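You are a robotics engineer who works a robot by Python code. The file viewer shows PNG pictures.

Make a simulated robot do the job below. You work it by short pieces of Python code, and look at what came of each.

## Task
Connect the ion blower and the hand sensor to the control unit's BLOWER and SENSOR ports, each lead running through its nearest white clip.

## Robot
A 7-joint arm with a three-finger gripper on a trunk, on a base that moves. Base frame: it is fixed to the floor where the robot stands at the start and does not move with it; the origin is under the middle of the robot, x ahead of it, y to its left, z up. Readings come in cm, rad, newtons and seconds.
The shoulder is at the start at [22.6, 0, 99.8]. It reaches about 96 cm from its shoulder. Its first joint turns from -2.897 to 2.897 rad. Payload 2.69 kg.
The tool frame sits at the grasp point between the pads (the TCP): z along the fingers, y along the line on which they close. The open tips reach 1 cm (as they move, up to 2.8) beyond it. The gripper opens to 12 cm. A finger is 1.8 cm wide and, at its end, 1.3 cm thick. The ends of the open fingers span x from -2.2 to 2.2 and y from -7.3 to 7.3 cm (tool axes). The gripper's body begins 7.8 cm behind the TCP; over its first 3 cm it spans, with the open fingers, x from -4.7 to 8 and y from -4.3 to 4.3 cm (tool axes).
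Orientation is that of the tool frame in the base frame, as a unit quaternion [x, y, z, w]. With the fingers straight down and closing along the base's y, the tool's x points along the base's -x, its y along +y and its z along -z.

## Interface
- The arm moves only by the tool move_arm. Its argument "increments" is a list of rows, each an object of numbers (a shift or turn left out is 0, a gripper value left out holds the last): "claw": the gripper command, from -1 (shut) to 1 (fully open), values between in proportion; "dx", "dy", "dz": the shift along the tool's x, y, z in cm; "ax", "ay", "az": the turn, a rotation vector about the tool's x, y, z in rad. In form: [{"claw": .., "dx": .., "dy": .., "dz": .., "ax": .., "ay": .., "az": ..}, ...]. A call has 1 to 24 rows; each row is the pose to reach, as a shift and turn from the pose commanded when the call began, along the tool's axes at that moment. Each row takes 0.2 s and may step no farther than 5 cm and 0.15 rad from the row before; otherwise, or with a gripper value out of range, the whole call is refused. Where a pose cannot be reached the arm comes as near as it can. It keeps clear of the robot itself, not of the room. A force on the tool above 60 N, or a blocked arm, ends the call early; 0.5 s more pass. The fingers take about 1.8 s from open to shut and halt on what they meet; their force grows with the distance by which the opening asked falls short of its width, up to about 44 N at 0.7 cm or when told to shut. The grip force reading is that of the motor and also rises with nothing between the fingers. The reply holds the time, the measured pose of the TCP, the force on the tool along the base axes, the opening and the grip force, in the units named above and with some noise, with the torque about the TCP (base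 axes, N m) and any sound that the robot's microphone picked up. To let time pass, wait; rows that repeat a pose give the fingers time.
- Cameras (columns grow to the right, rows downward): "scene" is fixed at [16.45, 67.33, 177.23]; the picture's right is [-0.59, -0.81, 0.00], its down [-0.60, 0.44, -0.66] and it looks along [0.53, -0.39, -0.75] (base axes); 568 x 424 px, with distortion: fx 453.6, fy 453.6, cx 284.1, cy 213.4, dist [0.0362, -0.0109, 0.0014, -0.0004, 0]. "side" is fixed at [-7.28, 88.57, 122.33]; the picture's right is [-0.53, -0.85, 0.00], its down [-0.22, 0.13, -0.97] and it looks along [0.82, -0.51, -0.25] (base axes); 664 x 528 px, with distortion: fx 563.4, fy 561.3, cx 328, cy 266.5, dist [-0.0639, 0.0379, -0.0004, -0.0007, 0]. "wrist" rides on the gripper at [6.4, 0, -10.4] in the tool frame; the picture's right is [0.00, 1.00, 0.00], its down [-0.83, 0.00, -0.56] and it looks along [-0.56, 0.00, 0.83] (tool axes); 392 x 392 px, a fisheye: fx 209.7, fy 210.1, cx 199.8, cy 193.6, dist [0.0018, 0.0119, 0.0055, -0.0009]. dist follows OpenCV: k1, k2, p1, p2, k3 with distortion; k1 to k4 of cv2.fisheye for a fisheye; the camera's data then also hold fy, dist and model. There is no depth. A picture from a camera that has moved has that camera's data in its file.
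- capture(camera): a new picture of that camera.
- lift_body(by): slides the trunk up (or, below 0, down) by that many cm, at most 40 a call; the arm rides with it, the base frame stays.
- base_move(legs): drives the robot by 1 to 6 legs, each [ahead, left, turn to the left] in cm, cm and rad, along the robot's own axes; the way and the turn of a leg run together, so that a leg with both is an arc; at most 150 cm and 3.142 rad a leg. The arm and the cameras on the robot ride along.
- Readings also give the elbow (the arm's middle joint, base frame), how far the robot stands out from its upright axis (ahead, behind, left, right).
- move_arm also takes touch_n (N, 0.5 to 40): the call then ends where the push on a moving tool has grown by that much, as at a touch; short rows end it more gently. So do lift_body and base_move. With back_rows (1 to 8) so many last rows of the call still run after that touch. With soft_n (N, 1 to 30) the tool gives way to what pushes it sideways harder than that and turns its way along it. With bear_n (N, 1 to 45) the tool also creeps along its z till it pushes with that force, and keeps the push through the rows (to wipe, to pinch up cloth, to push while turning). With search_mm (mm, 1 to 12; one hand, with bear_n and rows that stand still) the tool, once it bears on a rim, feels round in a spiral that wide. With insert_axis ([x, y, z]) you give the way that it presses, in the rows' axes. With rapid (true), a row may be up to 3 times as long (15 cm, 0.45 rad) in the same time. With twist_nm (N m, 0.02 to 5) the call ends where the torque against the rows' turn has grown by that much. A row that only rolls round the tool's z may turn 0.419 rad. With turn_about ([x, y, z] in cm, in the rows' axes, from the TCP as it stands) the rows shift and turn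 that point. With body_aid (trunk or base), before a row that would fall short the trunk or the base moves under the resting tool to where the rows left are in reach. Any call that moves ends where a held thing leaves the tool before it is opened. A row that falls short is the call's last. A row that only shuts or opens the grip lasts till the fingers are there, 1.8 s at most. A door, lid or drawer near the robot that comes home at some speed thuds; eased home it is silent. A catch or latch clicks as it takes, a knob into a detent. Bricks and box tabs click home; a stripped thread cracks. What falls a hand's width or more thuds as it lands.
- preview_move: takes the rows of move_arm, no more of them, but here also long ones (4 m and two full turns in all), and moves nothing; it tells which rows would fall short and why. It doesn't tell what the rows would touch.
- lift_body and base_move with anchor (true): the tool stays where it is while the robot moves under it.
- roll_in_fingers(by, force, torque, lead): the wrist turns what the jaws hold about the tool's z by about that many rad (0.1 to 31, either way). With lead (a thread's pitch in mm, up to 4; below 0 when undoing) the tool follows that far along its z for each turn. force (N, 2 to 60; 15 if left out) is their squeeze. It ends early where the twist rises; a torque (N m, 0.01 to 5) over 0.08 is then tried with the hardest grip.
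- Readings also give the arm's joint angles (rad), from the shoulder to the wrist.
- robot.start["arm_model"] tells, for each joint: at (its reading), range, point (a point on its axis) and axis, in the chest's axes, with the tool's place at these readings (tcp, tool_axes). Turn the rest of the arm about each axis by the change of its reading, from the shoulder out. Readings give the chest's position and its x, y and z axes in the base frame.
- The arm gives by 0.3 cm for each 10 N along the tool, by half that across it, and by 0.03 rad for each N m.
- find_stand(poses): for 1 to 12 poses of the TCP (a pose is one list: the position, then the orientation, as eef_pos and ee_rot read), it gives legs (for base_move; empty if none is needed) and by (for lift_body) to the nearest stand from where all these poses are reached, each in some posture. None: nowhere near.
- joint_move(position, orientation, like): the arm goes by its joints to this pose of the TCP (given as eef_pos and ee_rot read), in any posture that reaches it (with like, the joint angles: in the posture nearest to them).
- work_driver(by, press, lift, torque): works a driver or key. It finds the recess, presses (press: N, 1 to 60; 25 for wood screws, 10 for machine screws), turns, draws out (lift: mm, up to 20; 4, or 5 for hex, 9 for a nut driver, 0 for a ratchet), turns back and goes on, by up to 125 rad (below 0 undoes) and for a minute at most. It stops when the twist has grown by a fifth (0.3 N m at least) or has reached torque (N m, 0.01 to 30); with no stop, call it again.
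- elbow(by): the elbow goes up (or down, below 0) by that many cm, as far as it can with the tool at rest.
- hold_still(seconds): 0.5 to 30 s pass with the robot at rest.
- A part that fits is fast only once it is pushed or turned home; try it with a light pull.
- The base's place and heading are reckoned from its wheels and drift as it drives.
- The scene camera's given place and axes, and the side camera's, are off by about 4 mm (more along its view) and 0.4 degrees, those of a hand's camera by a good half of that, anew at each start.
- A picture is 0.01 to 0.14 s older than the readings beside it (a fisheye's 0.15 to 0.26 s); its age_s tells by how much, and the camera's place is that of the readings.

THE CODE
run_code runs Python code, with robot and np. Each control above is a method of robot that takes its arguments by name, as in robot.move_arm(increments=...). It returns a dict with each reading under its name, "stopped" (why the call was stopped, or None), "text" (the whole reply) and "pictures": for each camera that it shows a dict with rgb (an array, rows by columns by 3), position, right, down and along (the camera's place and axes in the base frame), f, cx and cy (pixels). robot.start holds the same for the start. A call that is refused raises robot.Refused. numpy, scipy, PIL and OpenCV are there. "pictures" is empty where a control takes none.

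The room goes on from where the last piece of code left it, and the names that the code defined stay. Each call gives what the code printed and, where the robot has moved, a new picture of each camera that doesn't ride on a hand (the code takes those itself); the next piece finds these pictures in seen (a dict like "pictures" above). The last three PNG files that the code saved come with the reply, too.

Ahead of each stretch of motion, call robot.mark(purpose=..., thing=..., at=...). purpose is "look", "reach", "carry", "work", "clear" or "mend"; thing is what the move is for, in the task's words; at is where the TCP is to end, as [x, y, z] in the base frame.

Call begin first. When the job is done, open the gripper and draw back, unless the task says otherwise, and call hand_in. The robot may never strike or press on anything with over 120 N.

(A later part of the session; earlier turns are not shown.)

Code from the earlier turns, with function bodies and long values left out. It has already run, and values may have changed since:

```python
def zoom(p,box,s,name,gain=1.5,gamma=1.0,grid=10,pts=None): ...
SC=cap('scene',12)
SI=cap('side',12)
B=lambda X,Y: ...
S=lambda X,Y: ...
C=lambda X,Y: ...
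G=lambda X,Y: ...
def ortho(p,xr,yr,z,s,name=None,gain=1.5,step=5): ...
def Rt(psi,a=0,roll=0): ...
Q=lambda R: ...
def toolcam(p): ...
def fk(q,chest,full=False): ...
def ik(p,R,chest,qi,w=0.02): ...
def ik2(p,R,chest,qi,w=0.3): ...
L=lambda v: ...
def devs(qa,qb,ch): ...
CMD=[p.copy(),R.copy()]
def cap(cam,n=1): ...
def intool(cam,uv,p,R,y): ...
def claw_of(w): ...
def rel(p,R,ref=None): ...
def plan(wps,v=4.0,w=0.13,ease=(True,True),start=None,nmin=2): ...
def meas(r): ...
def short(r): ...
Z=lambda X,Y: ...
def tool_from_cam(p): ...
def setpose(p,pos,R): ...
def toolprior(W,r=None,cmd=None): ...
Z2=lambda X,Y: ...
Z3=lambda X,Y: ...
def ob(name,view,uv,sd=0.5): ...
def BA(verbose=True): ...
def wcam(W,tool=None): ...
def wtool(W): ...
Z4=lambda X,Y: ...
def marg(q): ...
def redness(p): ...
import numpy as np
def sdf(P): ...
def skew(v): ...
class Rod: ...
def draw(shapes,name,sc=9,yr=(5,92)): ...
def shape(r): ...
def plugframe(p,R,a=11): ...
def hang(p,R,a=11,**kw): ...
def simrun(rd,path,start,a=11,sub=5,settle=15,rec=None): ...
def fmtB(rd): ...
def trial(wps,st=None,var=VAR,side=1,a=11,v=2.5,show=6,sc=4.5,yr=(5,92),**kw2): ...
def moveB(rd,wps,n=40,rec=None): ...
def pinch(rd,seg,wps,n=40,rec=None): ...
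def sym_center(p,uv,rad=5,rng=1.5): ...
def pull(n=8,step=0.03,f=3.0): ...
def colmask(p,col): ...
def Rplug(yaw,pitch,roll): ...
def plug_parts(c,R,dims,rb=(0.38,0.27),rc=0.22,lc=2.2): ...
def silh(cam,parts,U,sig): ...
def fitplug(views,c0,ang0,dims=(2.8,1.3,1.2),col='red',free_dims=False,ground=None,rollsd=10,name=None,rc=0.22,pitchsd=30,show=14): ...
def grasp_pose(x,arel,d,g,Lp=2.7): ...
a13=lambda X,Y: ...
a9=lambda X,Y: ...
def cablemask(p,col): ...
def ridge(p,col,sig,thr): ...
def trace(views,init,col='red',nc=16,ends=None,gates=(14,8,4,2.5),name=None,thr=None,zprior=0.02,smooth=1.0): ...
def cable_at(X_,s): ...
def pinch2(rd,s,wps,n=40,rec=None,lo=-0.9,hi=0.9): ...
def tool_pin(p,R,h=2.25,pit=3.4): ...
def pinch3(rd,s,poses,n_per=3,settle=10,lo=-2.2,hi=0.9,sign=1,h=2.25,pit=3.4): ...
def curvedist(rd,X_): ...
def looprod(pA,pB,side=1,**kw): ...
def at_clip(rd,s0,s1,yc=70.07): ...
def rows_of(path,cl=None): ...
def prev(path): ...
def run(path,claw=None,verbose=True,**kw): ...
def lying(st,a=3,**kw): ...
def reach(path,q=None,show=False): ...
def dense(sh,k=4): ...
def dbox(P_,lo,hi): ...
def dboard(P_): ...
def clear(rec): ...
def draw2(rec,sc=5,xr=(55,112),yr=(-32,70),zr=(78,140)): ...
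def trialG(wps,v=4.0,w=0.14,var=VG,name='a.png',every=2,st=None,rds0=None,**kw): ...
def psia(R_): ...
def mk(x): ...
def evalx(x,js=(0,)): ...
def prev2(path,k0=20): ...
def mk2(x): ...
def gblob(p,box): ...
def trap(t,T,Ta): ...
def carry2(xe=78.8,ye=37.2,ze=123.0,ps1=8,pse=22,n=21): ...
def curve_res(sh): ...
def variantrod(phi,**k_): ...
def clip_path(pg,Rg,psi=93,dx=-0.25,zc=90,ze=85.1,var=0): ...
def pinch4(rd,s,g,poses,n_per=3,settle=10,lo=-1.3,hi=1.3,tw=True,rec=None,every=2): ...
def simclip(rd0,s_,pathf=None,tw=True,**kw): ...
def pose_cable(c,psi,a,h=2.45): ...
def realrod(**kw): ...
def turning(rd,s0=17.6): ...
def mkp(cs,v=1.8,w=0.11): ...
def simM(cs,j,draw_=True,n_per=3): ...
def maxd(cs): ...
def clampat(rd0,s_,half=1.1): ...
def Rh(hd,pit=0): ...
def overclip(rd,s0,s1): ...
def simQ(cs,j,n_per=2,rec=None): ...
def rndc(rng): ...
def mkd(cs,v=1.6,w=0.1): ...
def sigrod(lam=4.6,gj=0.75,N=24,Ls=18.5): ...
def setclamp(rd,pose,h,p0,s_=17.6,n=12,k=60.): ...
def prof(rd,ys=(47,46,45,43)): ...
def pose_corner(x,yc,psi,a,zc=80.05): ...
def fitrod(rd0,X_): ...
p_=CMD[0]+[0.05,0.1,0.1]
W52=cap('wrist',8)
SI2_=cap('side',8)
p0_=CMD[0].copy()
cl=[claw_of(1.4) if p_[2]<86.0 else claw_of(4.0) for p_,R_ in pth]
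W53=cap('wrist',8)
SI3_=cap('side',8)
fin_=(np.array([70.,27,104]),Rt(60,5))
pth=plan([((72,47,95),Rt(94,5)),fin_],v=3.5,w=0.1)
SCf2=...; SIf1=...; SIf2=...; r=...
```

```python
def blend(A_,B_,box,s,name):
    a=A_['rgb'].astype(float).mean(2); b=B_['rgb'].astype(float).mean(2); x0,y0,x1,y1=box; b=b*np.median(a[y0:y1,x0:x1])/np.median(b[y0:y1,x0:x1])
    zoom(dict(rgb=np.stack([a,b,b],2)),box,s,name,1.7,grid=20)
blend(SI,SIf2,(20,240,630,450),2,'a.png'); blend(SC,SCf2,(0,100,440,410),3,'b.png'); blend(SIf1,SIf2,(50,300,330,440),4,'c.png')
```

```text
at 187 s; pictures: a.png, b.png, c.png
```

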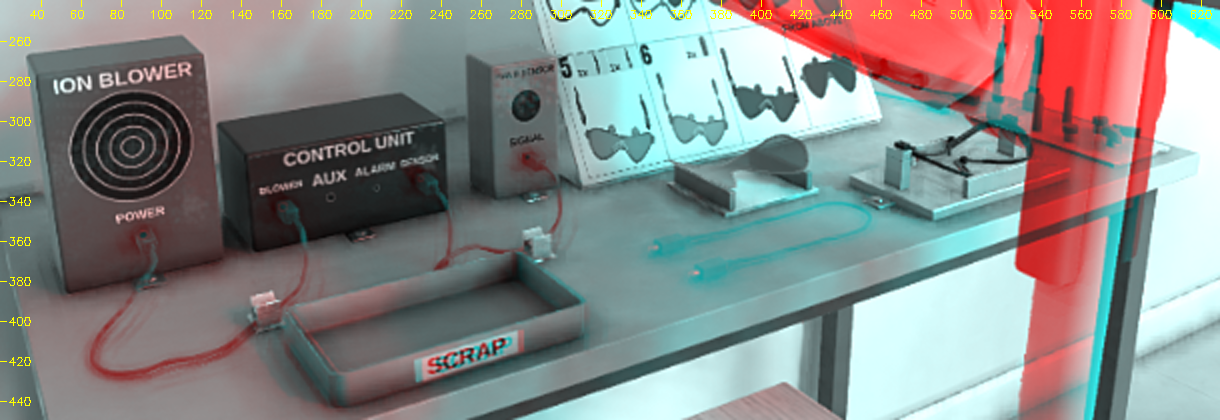

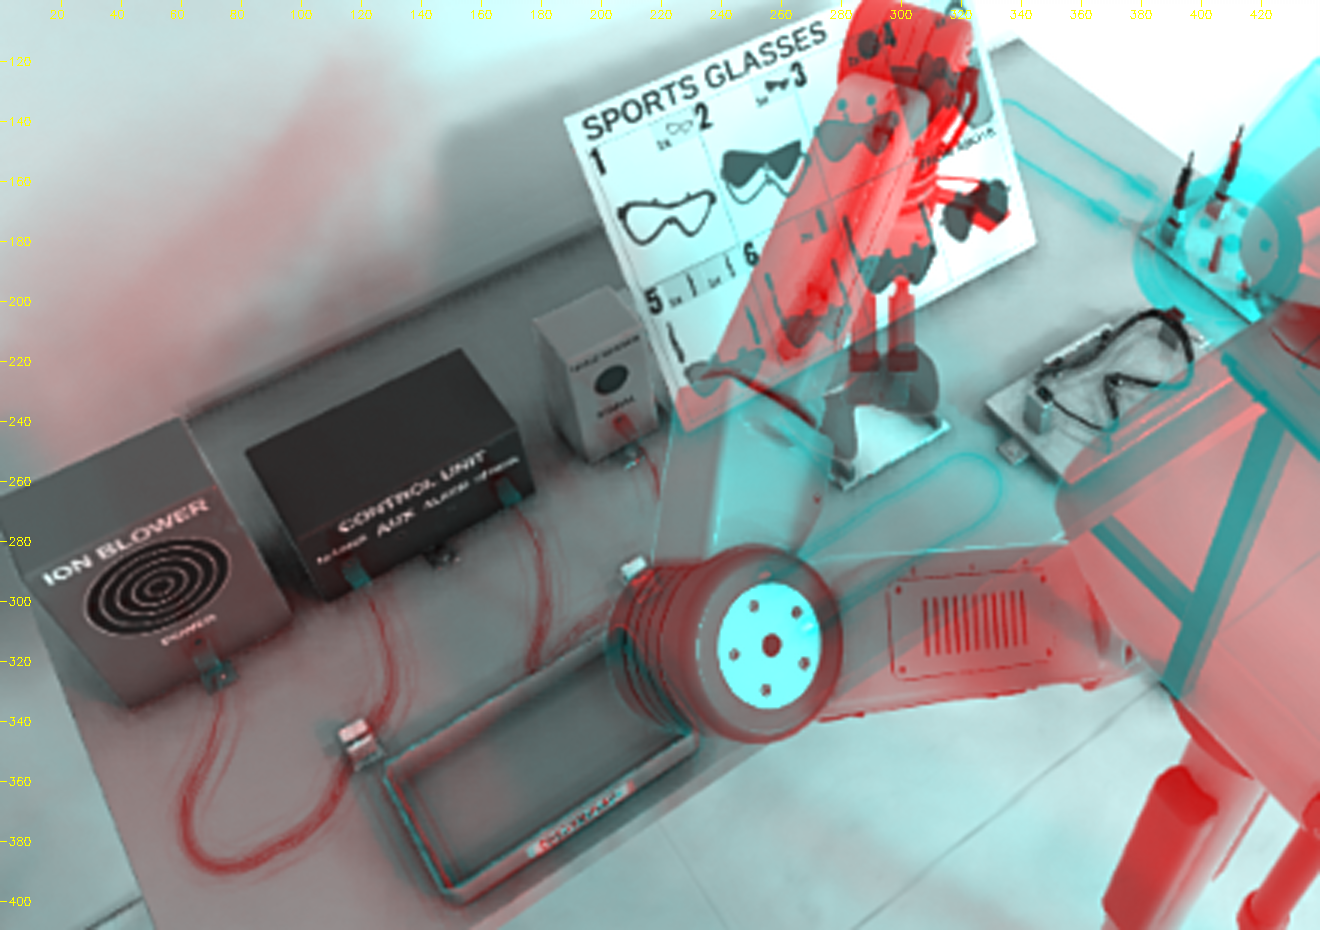

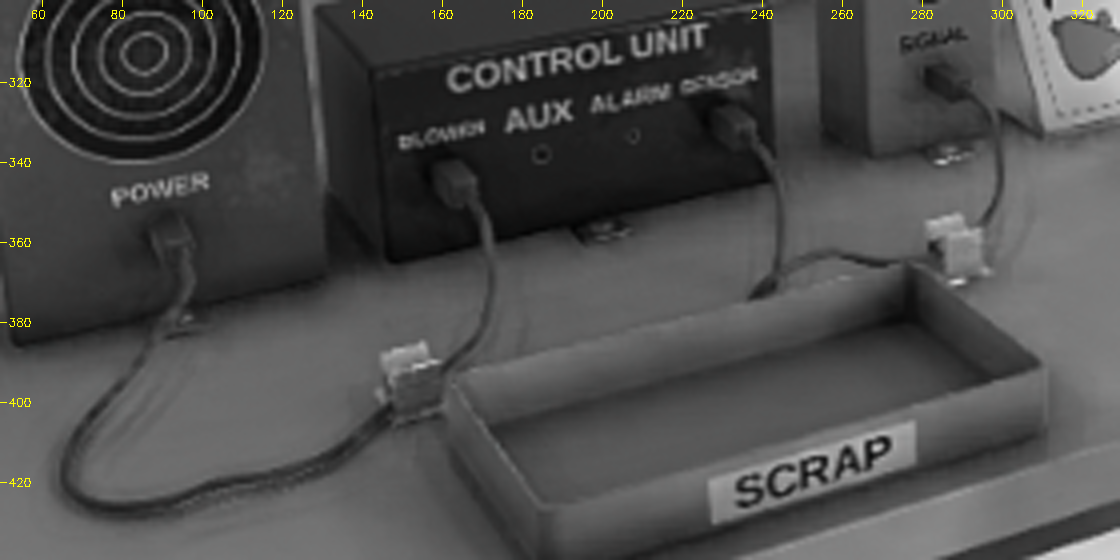

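Request:
hand_in()

```text
Handed in.
```

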